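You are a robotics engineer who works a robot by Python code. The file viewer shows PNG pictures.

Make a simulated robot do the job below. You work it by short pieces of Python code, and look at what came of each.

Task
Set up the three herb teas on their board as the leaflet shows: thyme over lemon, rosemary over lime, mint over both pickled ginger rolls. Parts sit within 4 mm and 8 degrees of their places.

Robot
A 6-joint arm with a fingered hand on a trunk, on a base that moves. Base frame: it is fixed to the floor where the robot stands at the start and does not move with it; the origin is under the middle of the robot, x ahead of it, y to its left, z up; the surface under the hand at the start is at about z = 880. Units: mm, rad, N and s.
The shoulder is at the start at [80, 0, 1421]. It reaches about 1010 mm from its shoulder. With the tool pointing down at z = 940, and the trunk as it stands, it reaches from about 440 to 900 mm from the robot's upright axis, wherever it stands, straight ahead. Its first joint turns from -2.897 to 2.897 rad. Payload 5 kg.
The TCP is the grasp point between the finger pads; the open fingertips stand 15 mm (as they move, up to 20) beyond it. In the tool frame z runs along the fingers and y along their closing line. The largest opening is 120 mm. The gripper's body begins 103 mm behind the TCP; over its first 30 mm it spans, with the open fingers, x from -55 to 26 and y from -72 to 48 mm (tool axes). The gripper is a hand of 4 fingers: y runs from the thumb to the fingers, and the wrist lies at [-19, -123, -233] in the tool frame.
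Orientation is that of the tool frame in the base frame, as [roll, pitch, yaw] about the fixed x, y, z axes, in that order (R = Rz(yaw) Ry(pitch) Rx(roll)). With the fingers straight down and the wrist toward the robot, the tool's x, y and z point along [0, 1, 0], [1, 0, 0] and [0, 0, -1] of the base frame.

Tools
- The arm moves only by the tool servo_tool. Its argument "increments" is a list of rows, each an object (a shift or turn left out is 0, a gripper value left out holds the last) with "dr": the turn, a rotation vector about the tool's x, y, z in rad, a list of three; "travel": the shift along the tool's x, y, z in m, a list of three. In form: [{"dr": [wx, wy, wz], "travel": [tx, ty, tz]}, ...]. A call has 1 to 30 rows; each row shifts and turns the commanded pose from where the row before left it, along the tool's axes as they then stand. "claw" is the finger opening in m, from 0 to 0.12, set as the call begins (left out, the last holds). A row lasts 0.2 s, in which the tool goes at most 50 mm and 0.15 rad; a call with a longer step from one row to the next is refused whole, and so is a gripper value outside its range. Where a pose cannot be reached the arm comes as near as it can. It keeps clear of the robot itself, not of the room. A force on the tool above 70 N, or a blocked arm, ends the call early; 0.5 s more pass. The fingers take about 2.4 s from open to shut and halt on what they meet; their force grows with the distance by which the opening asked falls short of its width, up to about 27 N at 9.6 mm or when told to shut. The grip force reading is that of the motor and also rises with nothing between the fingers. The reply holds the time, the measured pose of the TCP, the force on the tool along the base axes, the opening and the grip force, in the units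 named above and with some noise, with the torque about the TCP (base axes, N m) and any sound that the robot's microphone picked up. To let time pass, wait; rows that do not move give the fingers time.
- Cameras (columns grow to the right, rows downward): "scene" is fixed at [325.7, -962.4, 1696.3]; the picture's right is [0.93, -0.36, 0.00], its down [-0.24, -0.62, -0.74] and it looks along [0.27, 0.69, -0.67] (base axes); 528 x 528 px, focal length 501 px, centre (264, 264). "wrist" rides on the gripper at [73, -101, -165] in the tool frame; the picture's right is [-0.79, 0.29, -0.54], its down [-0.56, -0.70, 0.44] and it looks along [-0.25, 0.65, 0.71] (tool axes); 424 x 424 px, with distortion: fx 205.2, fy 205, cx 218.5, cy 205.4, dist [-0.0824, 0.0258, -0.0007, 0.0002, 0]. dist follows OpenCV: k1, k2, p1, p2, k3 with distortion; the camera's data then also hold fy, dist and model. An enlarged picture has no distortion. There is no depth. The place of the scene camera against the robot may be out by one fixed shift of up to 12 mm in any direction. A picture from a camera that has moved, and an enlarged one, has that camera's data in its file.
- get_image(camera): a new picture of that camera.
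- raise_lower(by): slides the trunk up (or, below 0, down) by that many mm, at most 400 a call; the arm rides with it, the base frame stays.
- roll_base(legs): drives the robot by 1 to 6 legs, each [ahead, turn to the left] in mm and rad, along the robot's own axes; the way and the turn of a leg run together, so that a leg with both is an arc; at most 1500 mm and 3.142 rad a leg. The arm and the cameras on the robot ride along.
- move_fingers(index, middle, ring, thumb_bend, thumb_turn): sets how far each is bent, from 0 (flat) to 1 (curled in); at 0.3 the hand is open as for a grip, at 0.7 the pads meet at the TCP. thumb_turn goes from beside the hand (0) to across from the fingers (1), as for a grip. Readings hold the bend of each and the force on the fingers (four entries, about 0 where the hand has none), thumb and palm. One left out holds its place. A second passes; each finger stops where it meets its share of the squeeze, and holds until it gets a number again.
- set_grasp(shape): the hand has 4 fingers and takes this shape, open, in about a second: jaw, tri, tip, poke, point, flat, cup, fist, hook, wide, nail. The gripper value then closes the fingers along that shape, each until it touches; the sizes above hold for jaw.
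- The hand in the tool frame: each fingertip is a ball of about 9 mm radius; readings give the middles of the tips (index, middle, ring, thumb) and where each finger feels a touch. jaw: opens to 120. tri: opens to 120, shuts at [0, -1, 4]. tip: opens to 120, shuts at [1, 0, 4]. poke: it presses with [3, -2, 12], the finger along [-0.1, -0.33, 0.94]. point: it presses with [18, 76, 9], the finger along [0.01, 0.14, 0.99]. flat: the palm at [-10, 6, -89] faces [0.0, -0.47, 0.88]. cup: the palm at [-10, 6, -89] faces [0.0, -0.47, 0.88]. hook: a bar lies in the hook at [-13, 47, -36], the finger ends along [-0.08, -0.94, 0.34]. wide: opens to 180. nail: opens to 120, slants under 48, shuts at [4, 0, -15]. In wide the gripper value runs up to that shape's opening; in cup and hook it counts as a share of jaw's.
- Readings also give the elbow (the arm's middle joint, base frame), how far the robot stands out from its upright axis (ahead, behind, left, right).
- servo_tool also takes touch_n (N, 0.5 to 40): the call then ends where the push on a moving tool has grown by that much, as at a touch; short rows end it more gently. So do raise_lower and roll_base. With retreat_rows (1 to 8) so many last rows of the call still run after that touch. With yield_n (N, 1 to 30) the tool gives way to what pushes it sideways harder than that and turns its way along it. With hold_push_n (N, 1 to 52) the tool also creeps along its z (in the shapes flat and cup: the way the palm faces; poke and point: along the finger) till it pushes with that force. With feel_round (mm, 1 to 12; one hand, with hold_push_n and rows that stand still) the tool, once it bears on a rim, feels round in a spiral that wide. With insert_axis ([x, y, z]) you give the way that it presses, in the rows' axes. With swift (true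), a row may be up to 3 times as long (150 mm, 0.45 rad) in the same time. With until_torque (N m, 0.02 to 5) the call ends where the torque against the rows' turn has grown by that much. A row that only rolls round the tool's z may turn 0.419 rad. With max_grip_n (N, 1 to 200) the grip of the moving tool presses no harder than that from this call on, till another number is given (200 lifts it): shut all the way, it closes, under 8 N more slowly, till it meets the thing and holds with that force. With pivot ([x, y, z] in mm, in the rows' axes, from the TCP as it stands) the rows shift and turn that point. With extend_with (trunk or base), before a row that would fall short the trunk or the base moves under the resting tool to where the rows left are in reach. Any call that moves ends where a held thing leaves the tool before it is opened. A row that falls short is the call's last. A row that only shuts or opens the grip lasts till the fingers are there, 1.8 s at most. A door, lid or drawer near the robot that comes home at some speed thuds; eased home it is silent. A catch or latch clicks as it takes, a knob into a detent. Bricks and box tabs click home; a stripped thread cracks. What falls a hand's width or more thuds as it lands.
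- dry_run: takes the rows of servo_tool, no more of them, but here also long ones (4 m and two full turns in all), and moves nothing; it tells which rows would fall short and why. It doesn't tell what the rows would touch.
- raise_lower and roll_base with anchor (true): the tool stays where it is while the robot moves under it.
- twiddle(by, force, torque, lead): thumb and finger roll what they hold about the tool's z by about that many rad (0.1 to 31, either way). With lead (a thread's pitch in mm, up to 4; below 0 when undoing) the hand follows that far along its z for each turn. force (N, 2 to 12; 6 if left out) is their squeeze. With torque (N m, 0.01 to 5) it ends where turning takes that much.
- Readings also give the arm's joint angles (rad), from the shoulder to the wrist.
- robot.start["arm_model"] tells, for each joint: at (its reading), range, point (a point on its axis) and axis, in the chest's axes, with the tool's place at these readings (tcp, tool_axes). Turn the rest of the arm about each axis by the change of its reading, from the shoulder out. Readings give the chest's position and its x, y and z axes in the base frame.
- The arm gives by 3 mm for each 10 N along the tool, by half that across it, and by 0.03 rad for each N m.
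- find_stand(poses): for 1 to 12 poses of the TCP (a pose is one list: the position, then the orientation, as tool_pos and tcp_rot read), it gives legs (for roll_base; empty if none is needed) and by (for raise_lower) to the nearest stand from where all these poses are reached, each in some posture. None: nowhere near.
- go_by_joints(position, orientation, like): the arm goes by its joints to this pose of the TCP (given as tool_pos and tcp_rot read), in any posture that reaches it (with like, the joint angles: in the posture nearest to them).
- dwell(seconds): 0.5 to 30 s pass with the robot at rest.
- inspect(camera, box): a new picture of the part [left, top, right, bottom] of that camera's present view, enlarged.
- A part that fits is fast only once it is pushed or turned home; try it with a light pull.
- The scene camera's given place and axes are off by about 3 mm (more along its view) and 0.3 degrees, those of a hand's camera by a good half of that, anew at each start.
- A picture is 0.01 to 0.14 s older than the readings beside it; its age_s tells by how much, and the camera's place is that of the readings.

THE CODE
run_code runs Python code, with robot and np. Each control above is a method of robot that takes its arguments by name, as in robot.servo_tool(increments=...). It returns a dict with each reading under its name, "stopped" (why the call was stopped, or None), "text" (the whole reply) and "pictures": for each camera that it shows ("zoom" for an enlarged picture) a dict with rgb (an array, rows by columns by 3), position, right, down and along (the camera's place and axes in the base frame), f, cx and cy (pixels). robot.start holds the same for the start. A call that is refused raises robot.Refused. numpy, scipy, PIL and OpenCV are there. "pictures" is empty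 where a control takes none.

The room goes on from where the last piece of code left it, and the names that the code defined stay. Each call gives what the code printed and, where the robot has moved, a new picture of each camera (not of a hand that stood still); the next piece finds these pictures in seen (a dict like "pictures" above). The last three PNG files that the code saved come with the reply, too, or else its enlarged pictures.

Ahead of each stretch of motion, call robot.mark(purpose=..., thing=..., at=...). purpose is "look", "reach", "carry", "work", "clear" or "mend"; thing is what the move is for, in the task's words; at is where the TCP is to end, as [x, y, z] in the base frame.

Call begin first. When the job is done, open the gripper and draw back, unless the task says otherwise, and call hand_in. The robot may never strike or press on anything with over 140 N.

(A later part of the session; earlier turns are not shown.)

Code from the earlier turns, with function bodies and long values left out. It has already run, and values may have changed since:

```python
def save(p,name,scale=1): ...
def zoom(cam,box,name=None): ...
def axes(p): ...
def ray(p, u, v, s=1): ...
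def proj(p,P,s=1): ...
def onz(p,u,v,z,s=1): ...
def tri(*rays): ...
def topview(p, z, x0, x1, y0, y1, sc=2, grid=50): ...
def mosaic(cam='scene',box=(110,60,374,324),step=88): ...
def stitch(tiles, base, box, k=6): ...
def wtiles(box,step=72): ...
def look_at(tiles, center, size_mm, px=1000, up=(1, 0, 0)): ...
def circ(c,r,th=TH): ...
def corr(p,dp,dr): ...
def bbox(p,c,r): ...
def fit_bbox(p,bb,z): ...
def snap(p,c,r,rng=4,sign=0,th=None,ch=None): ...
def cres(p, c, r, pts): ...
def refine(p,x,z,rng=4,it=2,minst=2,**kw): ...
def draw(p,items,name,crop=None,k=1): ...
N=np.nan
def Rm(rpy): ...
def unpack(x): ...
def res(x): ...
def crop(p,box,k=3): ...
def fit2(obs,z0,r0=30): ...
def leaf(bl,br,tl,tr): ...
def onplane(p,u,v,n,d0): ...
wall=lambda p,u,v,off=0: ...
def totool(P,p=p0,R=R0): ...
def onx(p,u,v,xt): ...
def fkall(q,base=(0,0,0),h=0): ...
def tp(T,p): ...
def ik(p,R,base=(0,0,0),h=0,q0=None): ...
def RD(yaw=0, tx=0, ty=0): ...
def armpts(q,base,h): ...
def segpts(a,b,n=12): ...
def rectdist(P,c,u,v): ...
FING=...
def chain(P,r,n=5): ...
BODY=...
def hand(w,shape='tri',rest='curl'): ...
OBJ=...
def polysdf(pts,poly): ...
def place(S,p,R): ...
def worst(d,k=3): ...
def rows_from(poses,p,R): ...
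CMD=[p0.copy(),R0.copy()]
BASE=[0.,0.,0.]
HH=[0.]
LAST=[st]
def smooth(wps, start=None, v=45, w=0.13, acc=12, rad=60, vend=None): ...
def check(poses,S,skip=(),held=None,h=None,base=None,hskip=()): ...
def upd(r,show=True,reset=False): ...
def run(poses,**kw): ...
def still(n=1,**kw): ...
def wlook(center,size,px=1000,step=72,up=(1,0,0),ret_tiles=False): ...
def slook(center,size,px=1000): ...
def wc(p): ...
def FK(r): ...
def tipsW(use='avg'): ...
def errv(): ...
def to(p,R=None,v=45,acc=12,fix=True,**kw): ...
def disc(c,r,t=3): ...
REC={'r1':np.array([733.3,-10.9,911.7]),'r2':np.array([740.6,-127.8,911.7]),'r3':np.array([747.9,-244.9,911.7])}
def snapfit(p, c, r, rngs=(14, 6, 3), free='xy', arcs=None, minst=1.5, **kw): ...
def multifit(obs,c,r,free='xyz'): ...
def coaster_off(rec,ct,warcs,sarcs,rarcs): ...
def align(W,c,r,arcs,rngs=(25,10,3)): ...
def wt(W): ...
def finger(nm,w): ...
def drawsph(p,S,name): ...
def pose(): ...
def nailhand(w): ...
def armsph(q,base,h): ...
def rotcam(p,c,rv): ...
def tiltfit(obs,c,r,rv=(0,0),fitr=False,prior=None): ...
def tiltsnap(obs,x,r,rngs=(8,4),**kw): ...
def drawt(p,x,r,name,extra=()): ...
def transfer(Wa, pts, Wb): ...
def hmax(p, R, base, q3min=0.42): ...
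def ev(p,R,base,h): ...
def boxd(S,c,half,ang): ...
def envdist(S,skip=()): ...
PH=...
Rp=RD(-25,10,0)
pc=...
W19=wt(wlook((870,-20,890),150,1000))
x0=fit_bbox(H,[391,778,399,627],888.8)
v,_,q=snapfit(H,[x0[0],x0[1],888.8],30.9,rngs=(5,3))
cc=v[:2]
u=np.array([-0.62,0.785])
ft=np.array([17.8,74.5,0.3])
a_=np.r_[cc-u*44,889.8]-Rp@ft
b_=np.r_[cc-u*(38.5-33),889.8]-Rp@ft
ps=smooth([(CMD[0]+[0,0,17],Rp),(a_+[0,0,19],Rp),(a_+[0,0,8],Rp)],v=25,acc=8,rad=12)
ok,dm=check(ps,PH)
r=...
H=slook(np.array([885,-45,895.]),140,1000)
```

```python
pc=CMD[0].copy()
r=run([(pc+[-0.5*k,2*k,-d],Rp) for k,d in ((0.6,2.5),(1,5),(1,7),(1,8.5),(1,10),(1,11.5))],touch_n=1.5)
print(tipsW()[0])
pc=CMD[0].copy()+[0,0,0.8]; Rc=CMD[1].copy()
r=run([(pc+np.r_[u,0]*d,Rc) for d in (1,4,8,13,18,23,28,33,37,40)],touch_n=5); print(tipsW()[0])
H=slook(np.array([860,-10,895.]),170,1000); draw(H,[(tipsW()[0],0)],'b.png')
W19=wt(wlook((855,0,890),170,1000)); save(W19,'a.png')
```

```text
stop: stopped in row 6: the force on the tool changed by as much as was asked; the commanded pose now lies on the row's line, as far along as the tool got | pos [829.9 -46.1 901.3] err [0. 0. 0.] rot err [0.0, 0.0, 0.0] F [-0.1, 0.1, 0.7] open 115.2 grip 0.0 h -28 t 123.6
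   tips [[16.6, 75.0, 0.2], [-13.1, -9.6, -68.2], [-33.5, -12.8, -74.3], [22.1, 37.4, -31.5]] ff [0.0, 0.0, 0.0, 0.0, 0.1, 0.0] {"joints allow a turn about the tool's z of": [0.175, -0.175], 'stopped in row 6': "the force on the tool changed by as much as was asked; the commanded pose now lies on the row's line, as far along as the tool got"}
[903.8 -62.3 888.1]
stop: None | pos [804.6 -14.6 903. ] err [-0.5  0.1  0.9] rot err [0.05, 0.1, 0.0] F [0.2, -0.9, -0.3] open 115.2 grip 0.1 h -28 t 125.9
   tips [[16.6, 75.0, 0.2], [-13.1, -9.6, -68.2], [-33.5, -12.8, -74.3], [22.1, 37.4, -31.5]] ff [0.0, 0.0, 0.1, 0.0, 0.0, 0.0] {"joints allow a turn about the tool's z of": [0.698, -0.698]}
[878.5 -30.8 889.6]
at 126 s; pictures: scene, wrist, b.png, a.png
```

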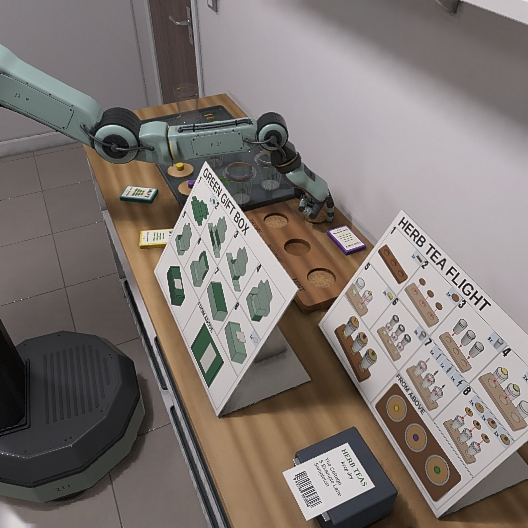

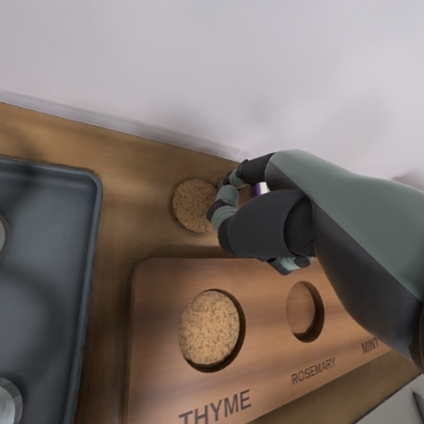

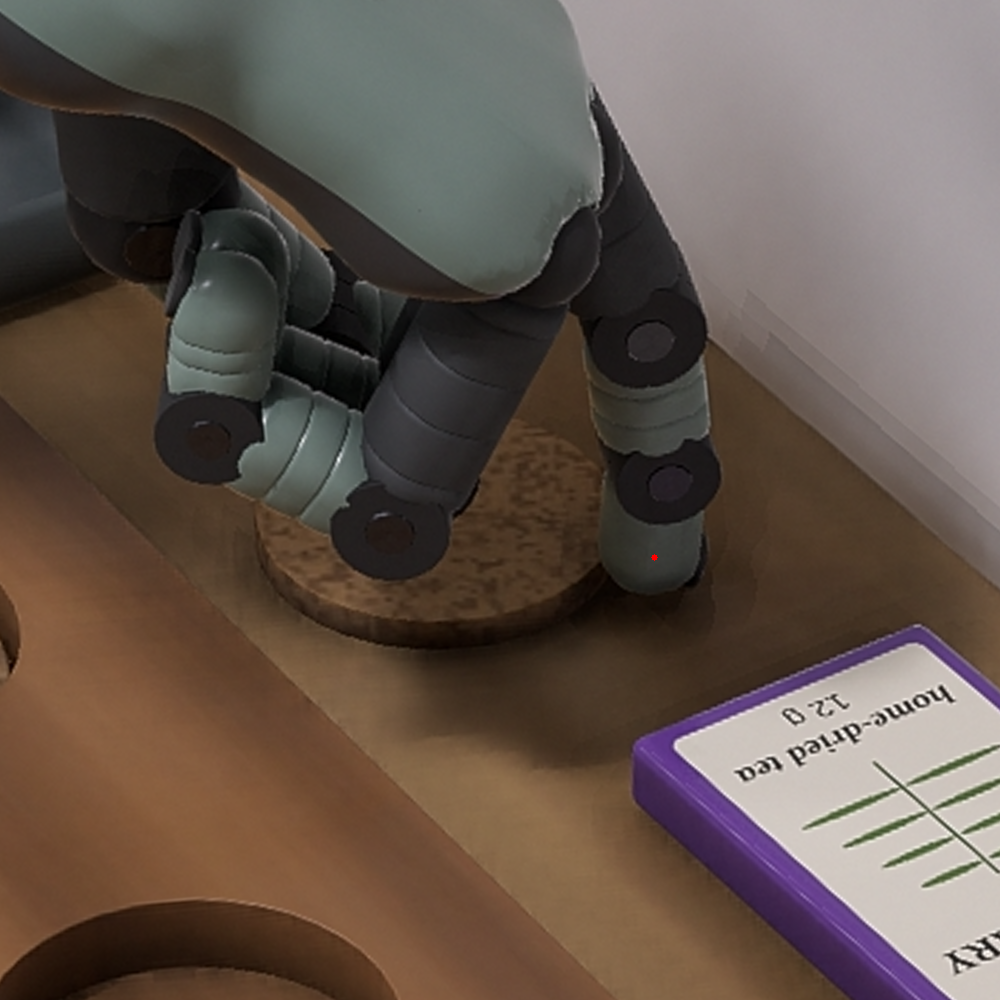

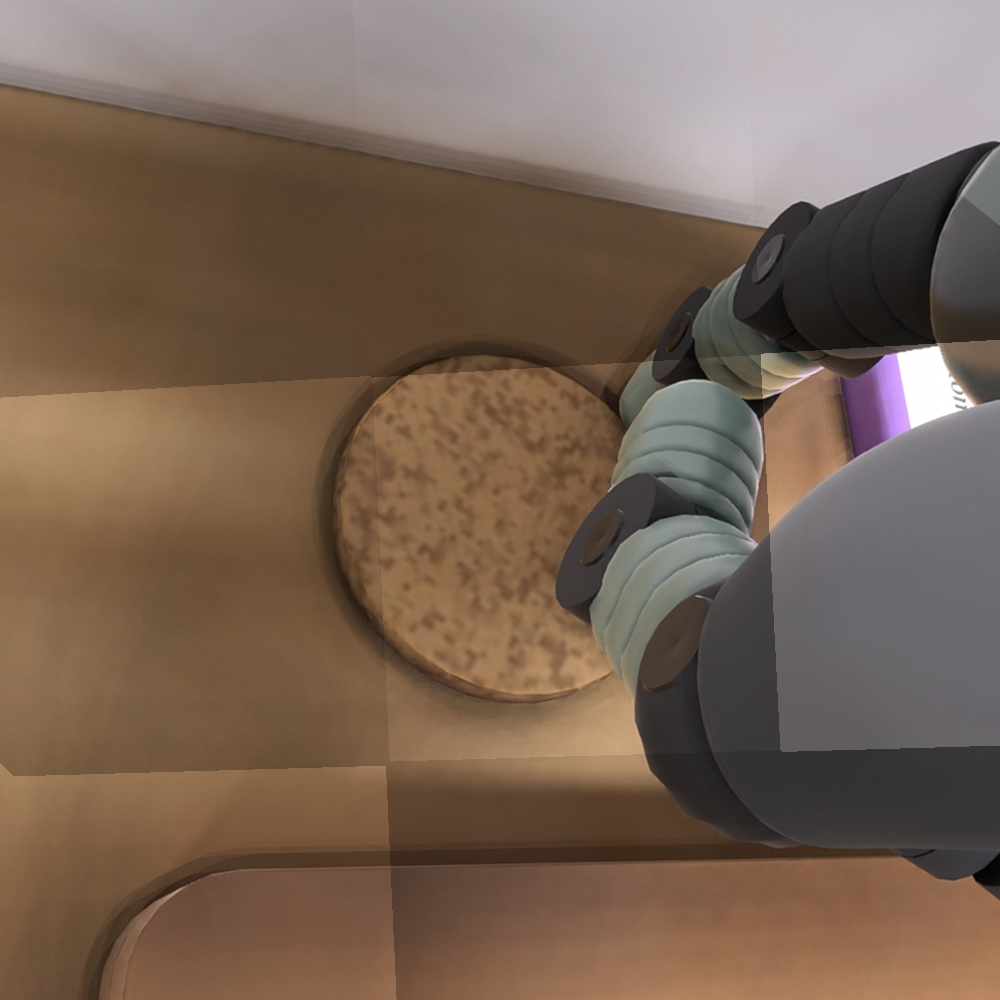

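```python
v,_,q=snapfit(W19,[853,-2,885.8],30.9,rngs=(40,15,6,3),arcs=[(-30,200)]); print(v,q); c=np.array([v[0],v[1],880.3])
def nailhand(w):
    t=np.clip((70-w)/22.,0,1); y=w/2+9; z=2-17*t
    th=np.array([[5,-41,-100],[0,-52-0.2*(w-55),-62],[-1,-y-(12+19*t),z-24+20*t],[0.5,-y,z]])
    ix=np.array([[13,30,-88],[8,58+0.3*(w-55),-48],[4,y+(10+10*t),z-17+13*t],[1.5,y,z]])
    return np.vstack([chain(th,FING['thumb'][1]),chain(ix,FING['index'][1]),finger('middle','curl'),finger('ring','curl'),BODY])
NH=nailhand(56)
_env2=envdist
def envdist(S,skip=()):
    out=_env2(S,skip); out['trayedge']=boxd(S,np.array([690,84,893]),np.array([162,5,14]),3.57); return out
for yaw in range(-35,-80,-5):
    R=RD(yaw,-0.5,0); pg=c-R@np.array([0.8,-0.5,1.5]); d={}
    for dz in (0,12,25,45):
        e=envdist(place(NH,pg+[0,0,dz],R)); d={k:min(v,d.get(k,1e9)) for k,v in e.items()}
    print(yaw,worst(d),ev(pg,R,BASE,HH[0]),hmax(pg,R,BASE),hmax(pg,R,BASE,0.55))
```

```text
[854.5  -3.1 885.8  30.9] (99, 154, 0.66)
-35 [('board', 1.4), ('wall', 10.2), ('packet', 27.7)] 0.64/-0.93/29 7 -10
-40 [('board', 4.7), ('wall', 13.1), ('packet', 27.9)] 0.61/-0.95/29 0 -17
-45 [('board', 8.5), ('wall', 16.3), ('packet', 27.2)] 0.55/-0.96/30 -9 -26
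-50 [('board', 12.5), ('wall', 19.9), ('packet', 24.0)] 0.47/-0.97/31 -21 -39
-55 [('board', 16.8), ('packet', 21.2), ('wall', 23.8)] 0.29/-0.94/33 -36 -55
-60 [('packet', 18.7), ('board', 21.4), ('wall', 25.5)] X -55 -75
-65 [('wall', 13.8), ('packet', 16.6), ('board', 21.3)] X -78 -100
-70 [('wall', 2.2), ('packet', 14.8), ('board', 20.9)] X -106 -132
-75 [('wall', -9.0), ('packet', 13.4), ('board', 20.5)] X -142 -175
at 126 s; pictures: none, as the robot has not moved
```

```python
R7=RD(-46,-0.5,0); pg=c-R7@np.array([0.3,-0.5,1.5])
robot.mark(purpose='mend',thing='cork coaster',at=pg.round().tolist())
ps=smooth([(CMD[0]+[2,-2,32],Rp),(pg+[-12,8,62],R7)],v=25,acc=8,rad=20); ok,dm=check(ps,PH)
print(worst(envdist(place(hand(120,'tip'),*ps[-1]))))
if ok and dm>3:
    r=run(ps); r=upd(robot.set_grasp(shape='nail'))
    ps=smooth([(pg+[0,0,50],R7),(pg+[0,0,18],R7)],v=7,acc=4,rad=10); ok,dm=check(ps,NH)
    if ok and dm>5: r=run([ps[0]]*2+ps,claw=0.056)
Wn=wt(wlook(CMD[0]-[0,0,10],130,1000))
v,_,q=snapfit(Wn,[c[0],c[1],885.8],30.9,rngs=(25,10,3),arcs=[(-130,100)]); print(v,q,totool(v[:3],*pose()))
draw(Wn,[(t,0) for t in tipsW()]+[(v[:3],30.9)],'a.png')
H=slook(CMD[0]+[0,0,10],170); draw(H,[(t,0) for t in tipsW()],'b.png')
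```

```text
rows 8 ikerr 0.0 q3min 0.84 q5max 1.28 dq 0.14 [('board', 11.2), ('wall', 12.4), ('packet', 37.8), ('arm-gift', 50.9)]
[('board', 21.1), ('wall', 24.6), ('trayedge', 37.5)]
stop: None | pos [842.6   3.3 942. ] err [ 0.  -1.1 -1.8] rot err [-0.19, 0.45, 0.06] F [-0.8, 0.1, 0.3] open 115.2 grip 0.1 h -28 t 127.8
   tips [[16.6, 75.0, 0.2], [-13.1, -9.6, -68.2], [-33.5, -12.8, -74.3], [22.1, 37.4, -31.5]] ff [0.0, 0.0, 0.1, 0.0, 0.0, 0.1] {"joints allow a turn about the tool's z of": [0.524, -1.222]}
stop: None | pos [842.5   3.  942.3] err [-0.1 -1.4 -1.5] rot err [-0.11, 0.45, 0.06] F [-0.6, 0.1, -0.9] open 115.6 grip 0.1 h -28 t 128.7
   tips [[0.7, 68.7, 3.2], [-12.0, -5.4, -56.2], [-32.7, -9.0, -66.0], [1.9, -63.8, 3.7]] ff [0.0, 0.1, 0.1, 0.1, 0.0, 0.1] {}
rows 9 ikerr 0.0 q3min 0.63 q5max 1.20 dq 0.05 [('board', 10.9), ('wall', 16.7), ('packet', 32.5), ('trayedge', 36.3)]
stop: None | pos [855.1  -3.6 898.4] err [ 0.5  0.  -1.4] rot err [-0.11, 0.45, 0.06] F [0.0, 0.3, 0.5] open 56.2 grip 0.0 h -28 t 131.1
   tips [[0.1, 36.4, -7.6], [-12.1, -4.5, -56.5], [-32.7, -9.0, -66.0], [0.7, -38.3, -10.4]] ff [0.0, 0.0, 0.0, 0.1, 0.1, 0.1] {"joints allow a turn about the tool's z of": [0.175, -0.873]}
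[852.9  -2.5 885.8  30.9] (120, 154, 0.67) [-0.7 -2.4 12.6]
at 131 s; pictures: scene, wrist, a.png, b.png
```

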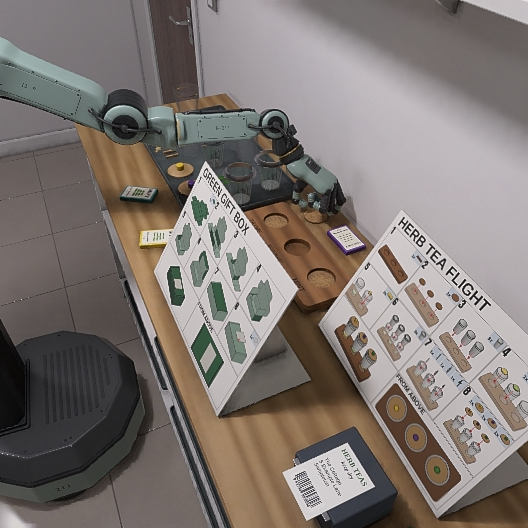

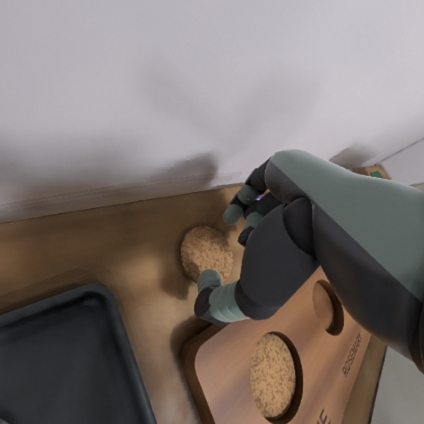

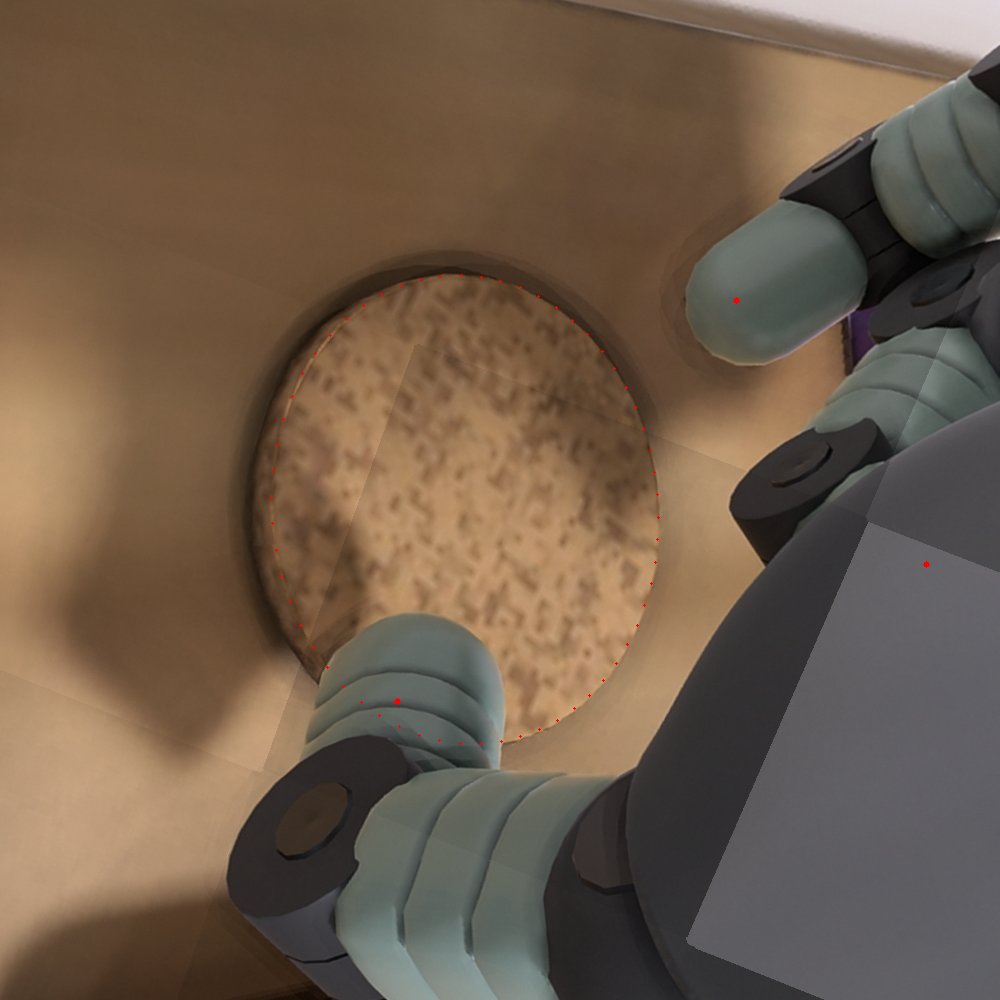

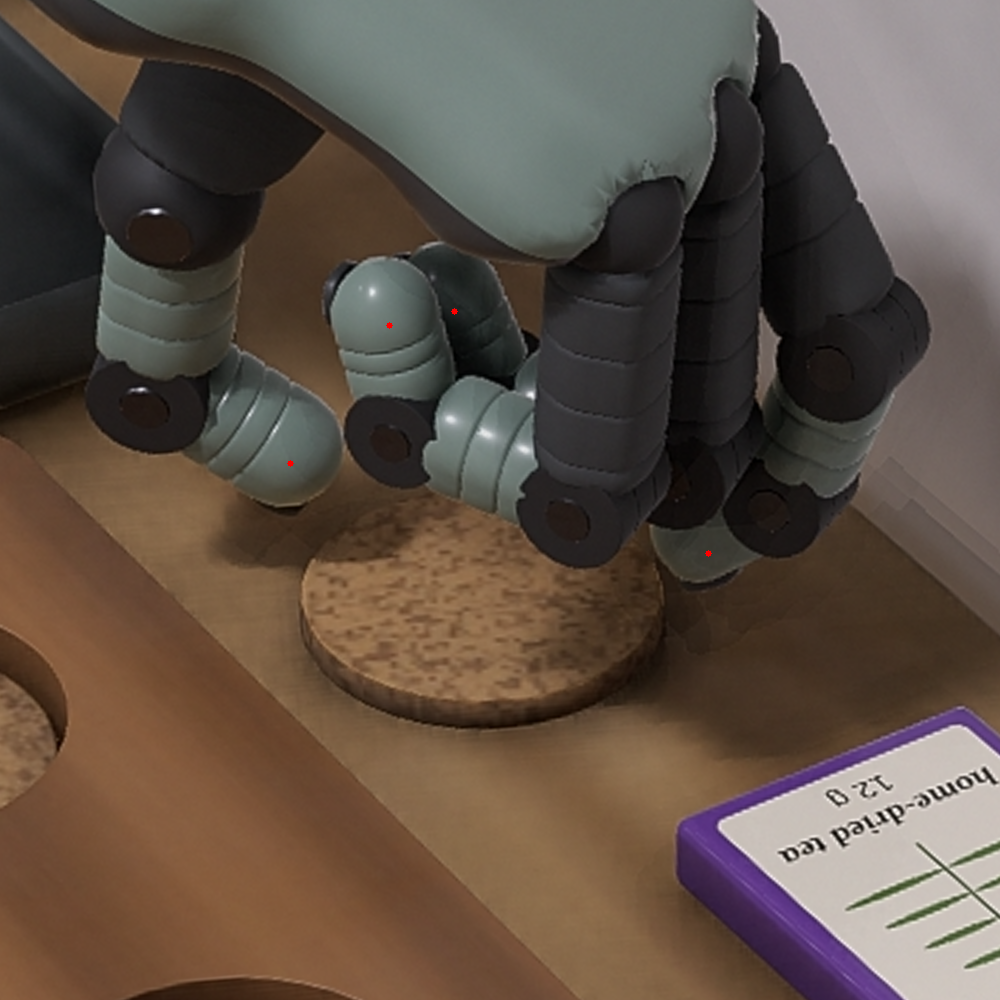

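```python
pc=CMD[0].copy(); dv=np.array([-2.3,0.6,0])
r=run([(pc+dv*k-[0,0,d],R7) for k,d in ((0.6,4),(1,8),(1,11),(1,13),(1,15),(1,17),(1,19),(1,21),(1,23))],touch_n=3)
if r['stopped']:
    r=still(3,hold_push_n=4); upd(r,show=False,reset=True)
Wn=wt(wlook(CMD[0],110,1000))
v,_,q=snapfit(Wn,[c[0],c[1],885.8],30.9,rngs=(25,10,3),arcs=[(-130,100)]); print(v,q,totool(v[:3],*pose()))
draw(Wn,[(t,0) for t in tipsW()]+[(v[:3],30.9)],'a.png')
```

```text
stop: stopped in row 8: the force on the tool changed by as much as was asked; the commanded pose now lies on the row's line, as far along as the tool got | pos [852.4  -2.8 881.6] err [0. 0. 0.] rot err [0.0, 0.0, 0.0] F [-0.1, -0.8, 0.3] open 55.3 grip 0.1 h -28 t 133.3
   tips [[0.8, 36.4, -8.5], [-12.1, -4.5, -56.5], [-32.7, -9.0, -66.0], [0.6, -39.1, -10.5]] ff [0.1, 0.0, 0.0, 0.0, 0.4, 0.0] {'touch': [None, None, None, [-2.3, -32.9, -0.3]], "joints allow a turn about the tool's z of": [0.175, -0.873], 'stopped in row 8': "the force on the tool changed by as much as was asked; the commanded pose now lies on the row's line, as far along as the tool got"}
stop: None | pos [852.8  -2.4 881.9] err [0.4 0.4 0.3] rot err [0.08, -0.0, -0.0] F [-1.5, 0.6, 4.7] open 56.3 grip 0.1 h -28 t 134.1
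   tips [[1.5, 36.4, -7.9], [-12.1, -4.5, -56.5], [-32.7, -9.0, -66.0], [1.0, -37.8, -9.4]] ff [0.7, 0.1, 0.0, 0.1, 4.3, 0.0] {'mean force': [-0.51, 0.26, 2.66], 'touch': [[4.7, 34.3, 0.8], None, None, [-3.2, -34.5, 1.4]], "joints allow a turn about the tool's z of": [0.175, -0.873]}
[853.3  -3.  885.8  30.9] (92, 154, 0.79) [-0.1  0.8 -3.9]
at 134 s; pictures: scene, wrist, a.png
```

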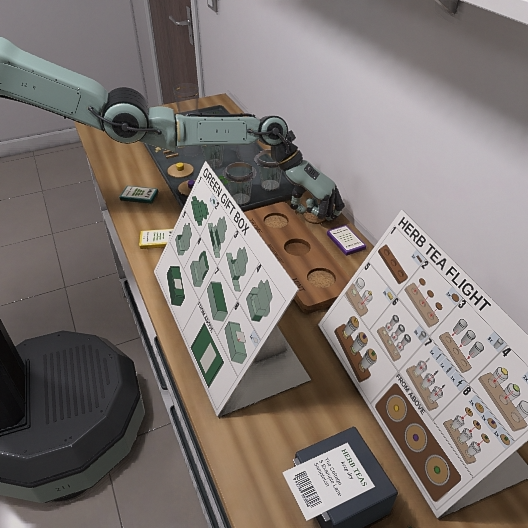

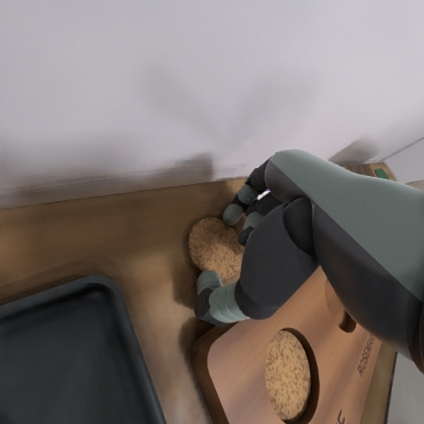

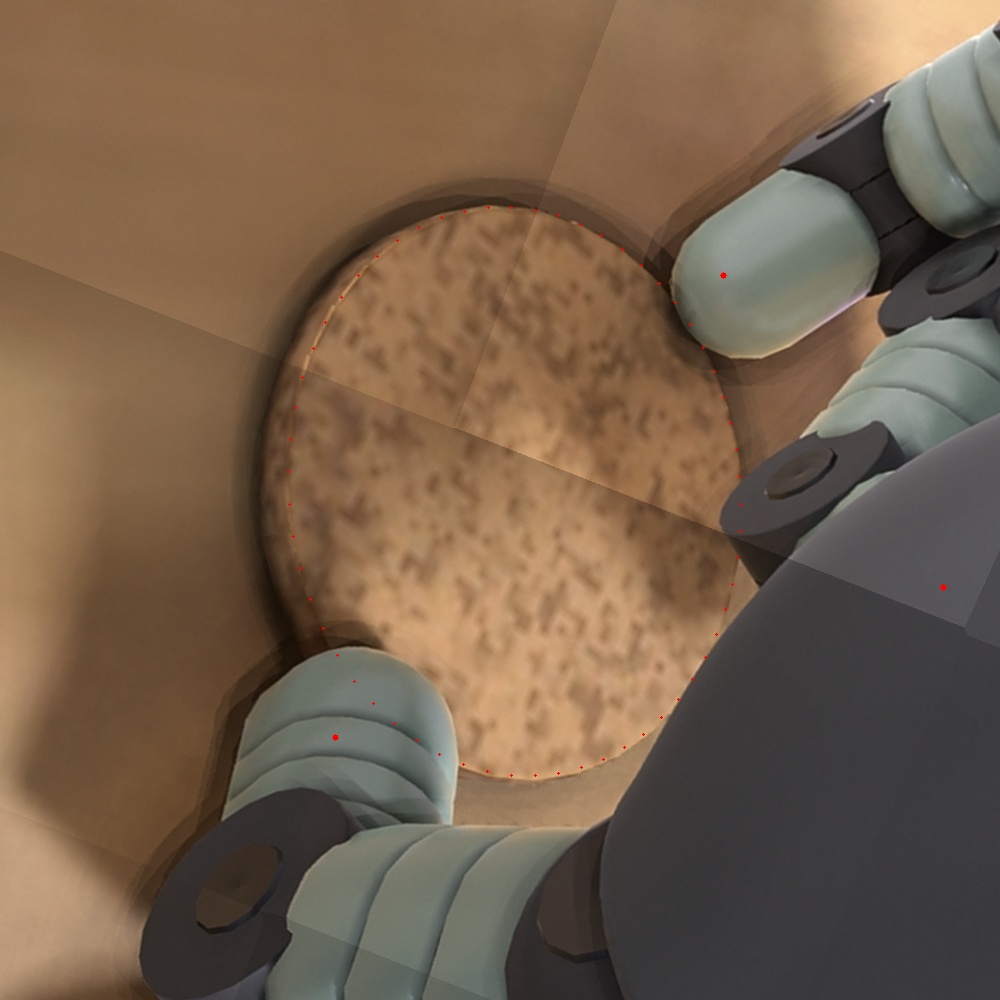

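```python
r=still(4,claw=0.052,hold_push_n=4,max_grip_n=6); upd(r,show=False,reset=True)
robot.mark(purpose='carry',thing='cork coaster',at=[741,-128,916])
pc=CMD[0].copy(); Rc=CMD[1].copy()
r=run([(pc+[0,0,d],Rc) for d in (0,0.4,0.8,1.2,1.8,2.5,3.5,5,7,9)],claw=0.048,max_grip_n=6)
Wn=wt(wlook(CMD[0],110,1000)); p,R=pose()
x,e=tiltsnap([(Wn,[(-115,-60),(-25,110)])],np.r_[p+R@np.array([0.5,0,-5]),0,0],30.9,rngs=(25,10,4),prior=(p+R@np.array([1,-0.5,-5.5]),np.array([30,30,0.1]))); print(x[:3],np.degrees(x[3:]),e,totool(x[:3],p,R))
drawt(Wn,x,30.9,'a.png')
```

```text
stop: None | pos [852.1  -2.5 882.2] err [-0.7 -0.1  0.3] rot err [-0.12, -0.04, 0.0] F [-1.0, 0.3, 4.4] open 55.1 grip 4.8 h -28 t 135.4
   tips [[1.4, 35.1, -9.0], [-11.9, -3.9, -64.9], [-32.8, -7.0, -74.3], [0.8, -36.5, -11.4]] ff [3.6, 0.0, 0.1, 0.0, 4.0, 0.1] {'mean force': [-0.73, 0.03, 3.5], 'touch': [[1.9, 29.9, -4.2], None, None, [-1.3, -31.0, -3.6]], "joints allow a turn about the tool's z of": [0.175, -0.873]}
stop: None | pos [850.2  -2.  889. ] err [-1.9  0.5 -2.2] rot err [-0.04, 0.04, -0.06] F [-0.1, -0.7, -0.8] open 54.1 grip 5.7 h -27 t 137.7
   tips [[2.3, 34.7, -8.5], [-12.3, -3.0, -68.7], [-33.4, -5.4, -76.7], [1.0, -34.6, -12.1]] ff [3.6, 0.1, 0.0, 0.0, 3.7, 0.0] {'touch': [[-3.3, 31.3, -0.8], None, None, [-0.5, -30.2, -1.5]], "joints allow a turn about the tool's z of": [0.175, -0.873]}
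[851.7  -1.5 894.5] [0.6 3.8] 1.58 [ 1.4  0.7 -5.5]
at 138 s; pictures: scene, wrist, a.png
```

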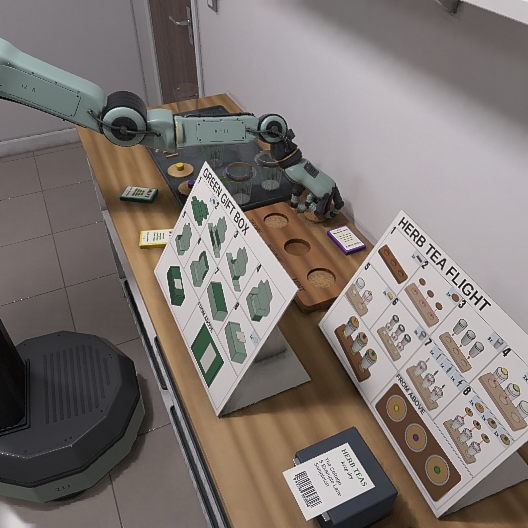

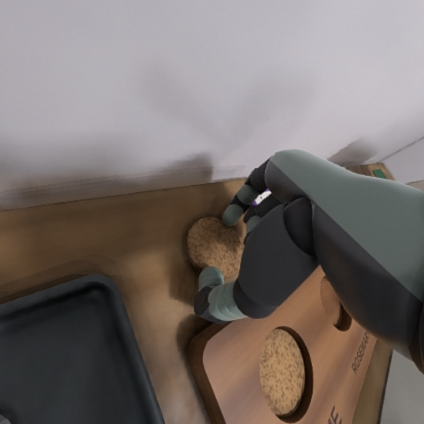

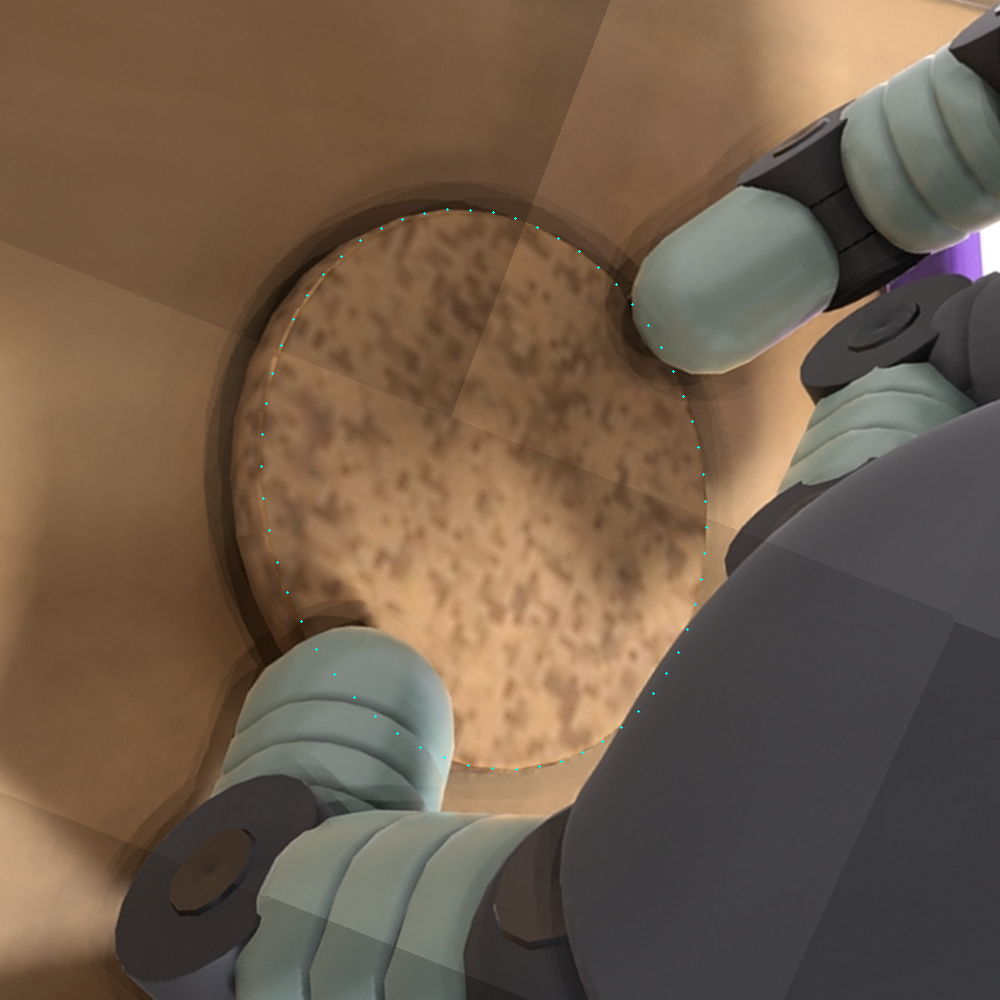

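```python
for yaw in (-70,-75,-80): print(yaw,ev([740,-128,915],RD(yaw,-1,0),BASE,HH[0]))
R6=RD(-77,-1,0); ct=np.array([1.4,0.3,-3.0]); pg=REC['r2']+[0,0,8.5]-R6@ct
wps=[(np.array([848,-3,934.]),RD(-50,-1,0)),(pg+[0,0,14],R6),(pg,R6)]
ps=smooth(wps,acc=11,rad=14); ok,dm=check(ps,NH,held=disc([1.4,0,-3],31))
if ok and dm>2: r=run(ps,max_grip_n=4.5)
W17=align(wt(wlook(REC['r2']+[0,0,5],130,1000)),REC['r2'],32.4,[(10,140)],rngs=(20,8,3)); H=slook(REC['r2']+[0,0,10],130)
p,R=pose(); x=np.r_[p+R@np.array([1.4,0.7,-5.5]),0,0]
x,e=tiltsnap([(W17,[(-150,-95),(-55,75)]),(H,[(150,265)])],x,30.9,rngs=(14,7,3),prior=(x[:3],np.array([30,30,1]))); print(x[:3],np.degrees(x[3:]),e,totool(x[:3],p,R),'off',x[:3]-REC['r2'])
drawt(W17,x,30.9,'a.png',[(REC['r2'],32.4)]); drawt(H,x,30.9,'b.png',[(REC['r2'],32.4)])
```

```text
-70 1.07/-1.35/30
-75 1.02/-1.38/36
-80 0.96/-1.41/41
rows 9 ikerr 0.0 q3min 0.65 q5max 1.42 dq 0.09 [('board', 4.7), ('held-board', 5.0), ('wall', 20.1), ('packet', 33.1)]
stop: None | pos [ 739.7 -127.3  912.7] err [ 0.5  0.6 -4.5] rot err [0.27, 0.06, 0.01] F [-0.6, 0.1, 0.0] open 53.8 grip 3.9 h -27 t 139.8
   tips [[0.7, 35.0, -9.0], [-12.1, -5.0, -67.4], [-33.0, -7.3, -75.6], [2.5, -35.9, -12.3]] ff [2.8, 0.1, 0.1, 0.1, 2.8, 0.0] {'touch': [[-5.4, 31.0, -0.1], None, None, [-0.4, -30.9, -1.1]], "joints allow a turn about the tool's z of": [0.524, -1.92]}
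align [-0.4 -2.3  0. ] (62, 87, 0.67)
[ 741.4 -129.7  914.7] [-5.9  3.8] 1.64 [ 1.1  2.8 -2. ] off [ 0.8 -1.9  3. ]
at 140 s; pictures: scene, wrist, a.png, b.png
```

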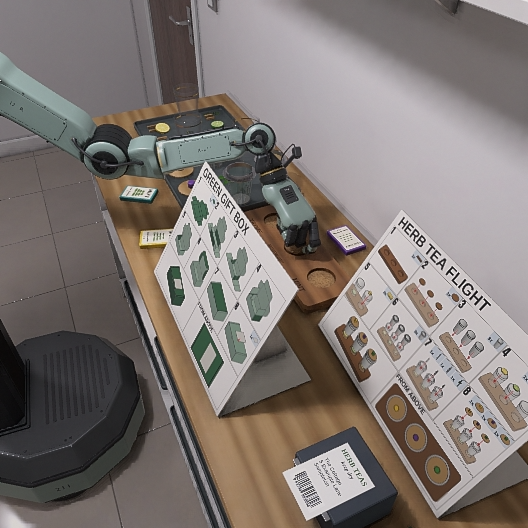

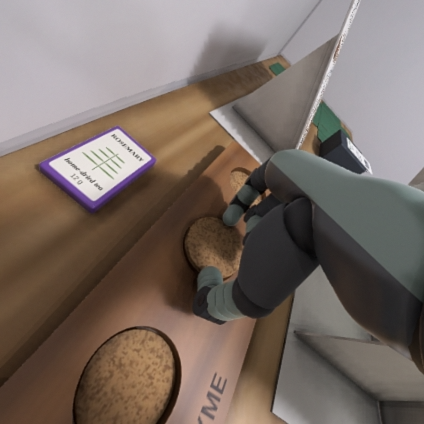

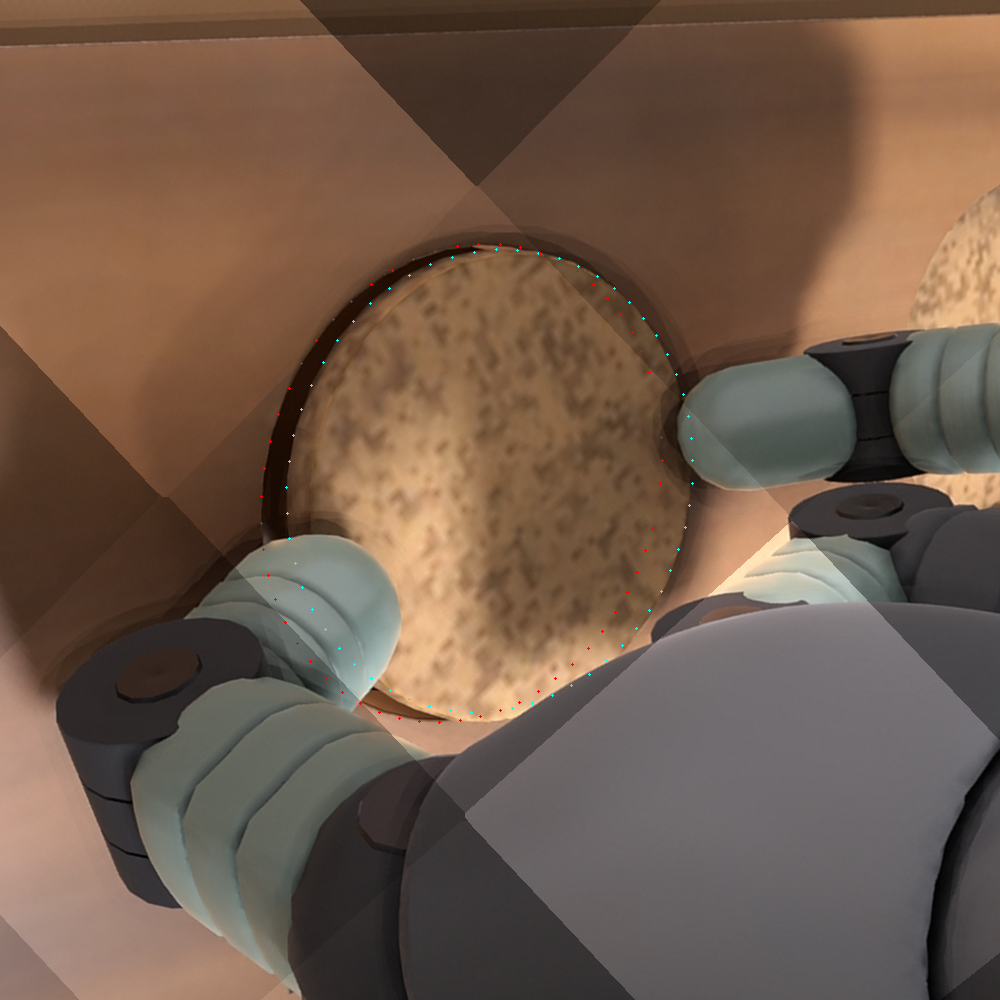

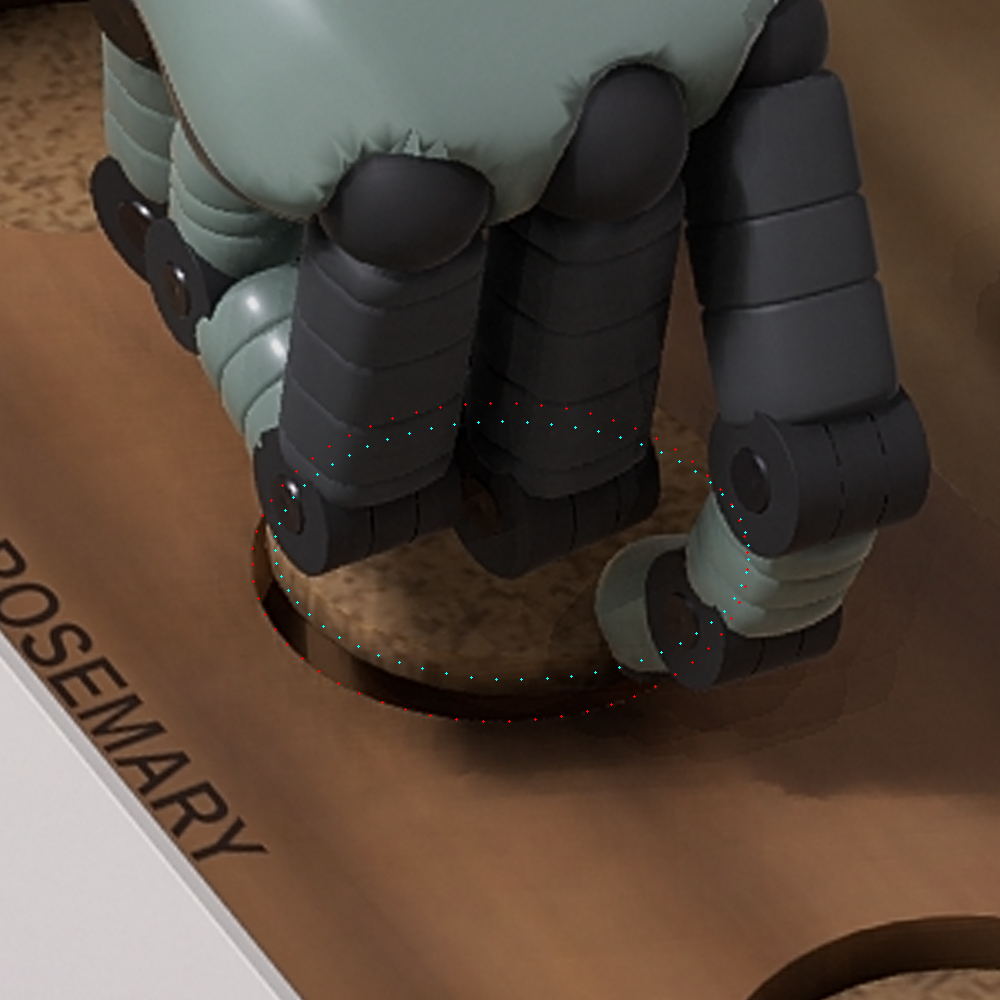

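```python
pw=[(505,249),(570,263),(630,305),(670,365),(690,510),(675,570),(645,635),(540,705),(480,721),(430,712),(308,490),(318,410),(350,340),(400,285),(450,257)]
ps_=[(268,525),(330,606),(400,642),(500,662),(585,655),(660,410),(700,440)]
x,e=tiltfit([(W17,pw),(H,ps_)],p+[0,0,5.5],30.9,(0,0)); print(x[:3],np.degrees(x[3:]),e,totool(x[:3],p,R),'off',x[:3]-REC['r2'])
drawt(W17,x,30.9,'a.png',[(REC['r2'],32.4)]); drawt(H,x,30.9,'b.png',[(REC['r2'],32.4)])
```

```text
[ 741.9 -128.1  918.9] [-1.   3.5] 3.39 [ 1.9  1.4 -6.2] off [ 1.3 -0.3  7.2]
at 140 s; pictures: a.png, b.png
```

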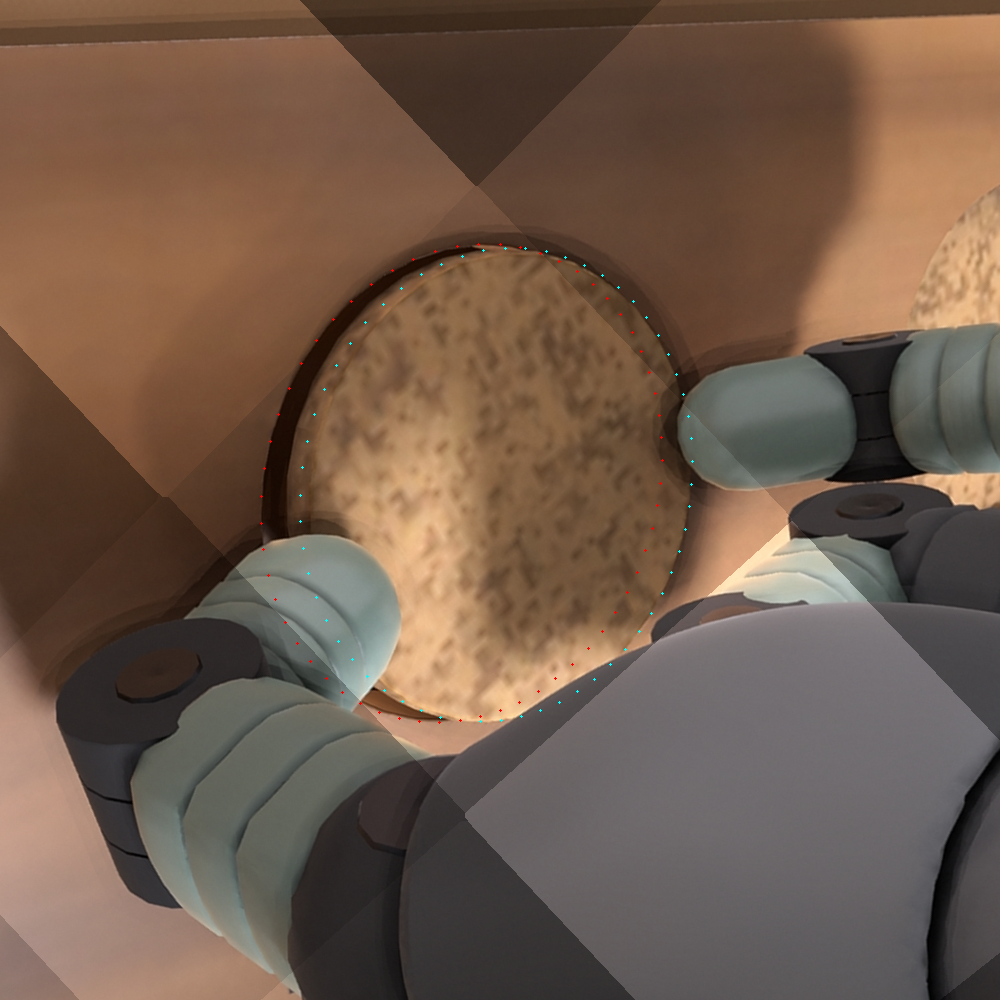

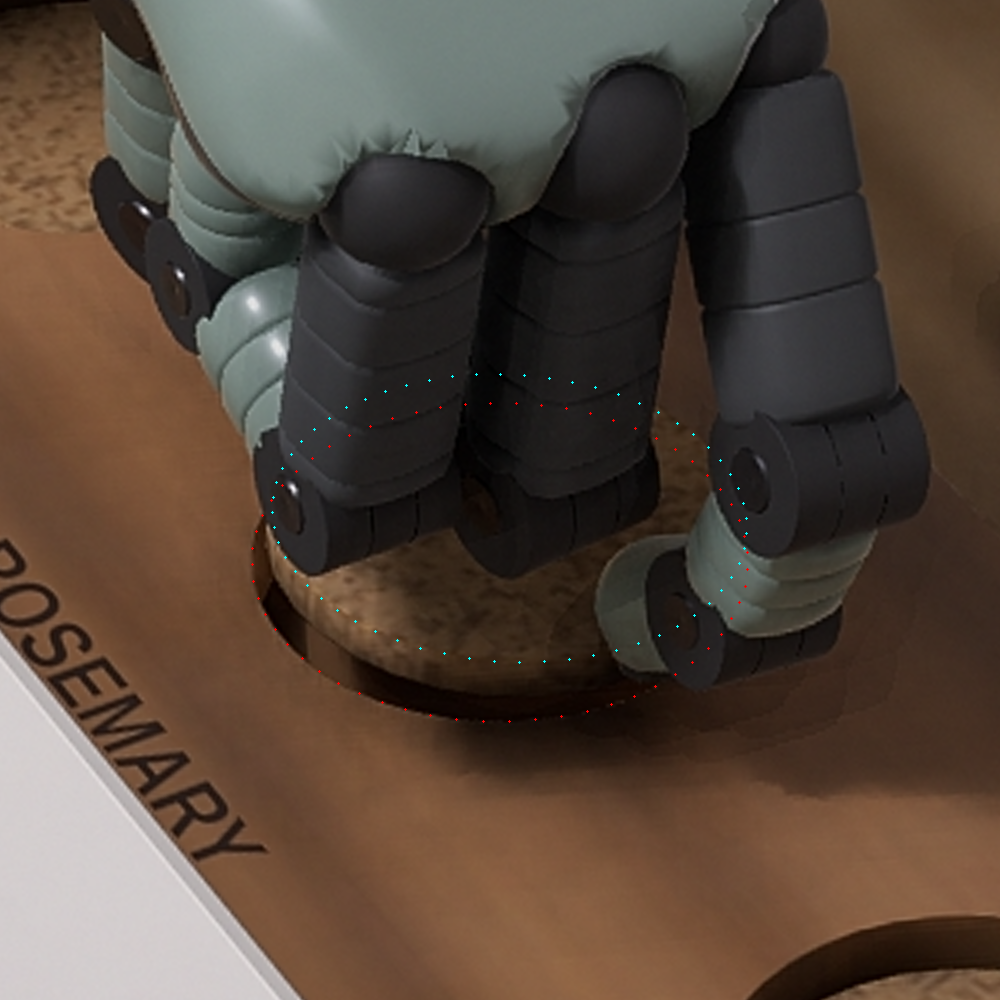

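```python
import inspect as _i
print(CMD); print(LAST[0]['text']); print(OBJ); print(REC)
W=wt(wlook([740.6,-127.8,912],130,900)); save(W,'a.png')
Sx=slook([740.6,-127.8,915],160,900); save(Sx,'b.png')
```

```text
[array([ 739.2, -127.9,  917.2]), array([[ 1. ,  0.2,  0. ],
       [ 0.2, -1. , -0. ],
       [ 0. ,  0. , -1. ]])]
time_s: 139.8
tool_pos: [739.7, -127.3, 912.7]
tcp_rot: [3.129, 0.0, 0.227]
contact_force: [-0.6, 0.1, 0.0]
torque: [-0.03, 0.04, -0.02]
opening: 53.8
gripper_force: 3.9
shape: nail
bend: [0.59, 0.99, 1.0, 0.42, 1.0]
finger forces: [2.8, 0.1, 0.1, 0.1, 2.8, 0.0]
fingertips: [[0.7, 35.0, -9.0], [-12.1, -5.0, -67.4], [-33.0, -7.3, -75.6], [2.5, -35.9, -12.3]]
touch: [[-5.4, 31.0, -0.1], -, -, [-0.4, -30.9, -1.1]]
joint angles: [0.304, 0.752, 0.0, 0.998, -0.555, -1.391, 1.014]
elbow: [370.4, 101.1, 1123.8]
joints allow a turn about the tool's z of: [0.524, -1.92]
trunk travel left (down, up): [-673.0, 167.0]
robot x, y, heading: [-0.8, 204.3, -0.027]
stands out: [807.0, 296.0, 338.0, 386.0]
chest position: [1.4, 203.0, 1394.3]
chest axes: [[0.9996, -0.027, -0.0002], [0.027, 0.9996, 0.0001], [0.0002, -0.0001, 1.0]]
{'g1': ['g', 677.4, 649.6, 889.0], 'g2': ['g', 629.3, 441.8, 889.0], 'g3': ['g', 783.5, 354.5, 889.0], 'iA': ['i', 674.1, 346.8, 889.0], 'iB': ['i', 687.7, 137.9, 889.0], 'iC': ['i', 790.7, 173.8, 889.0], 'ly': ['l', 568.6, 338.9, 889.0], 'lp': ['l', 575.7, 234.8, 889.0], 'lg': ['l', 582.7, 130.8, 889.0]}
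{'r1': array([733.3, -10.9, 911.7]), 'r2': array([ 740.6, -127.8,  911.7]), 'r3': array([ 747.9, -244.9,  911.7])}
at 140 s; pictures: a.png, b.png
```

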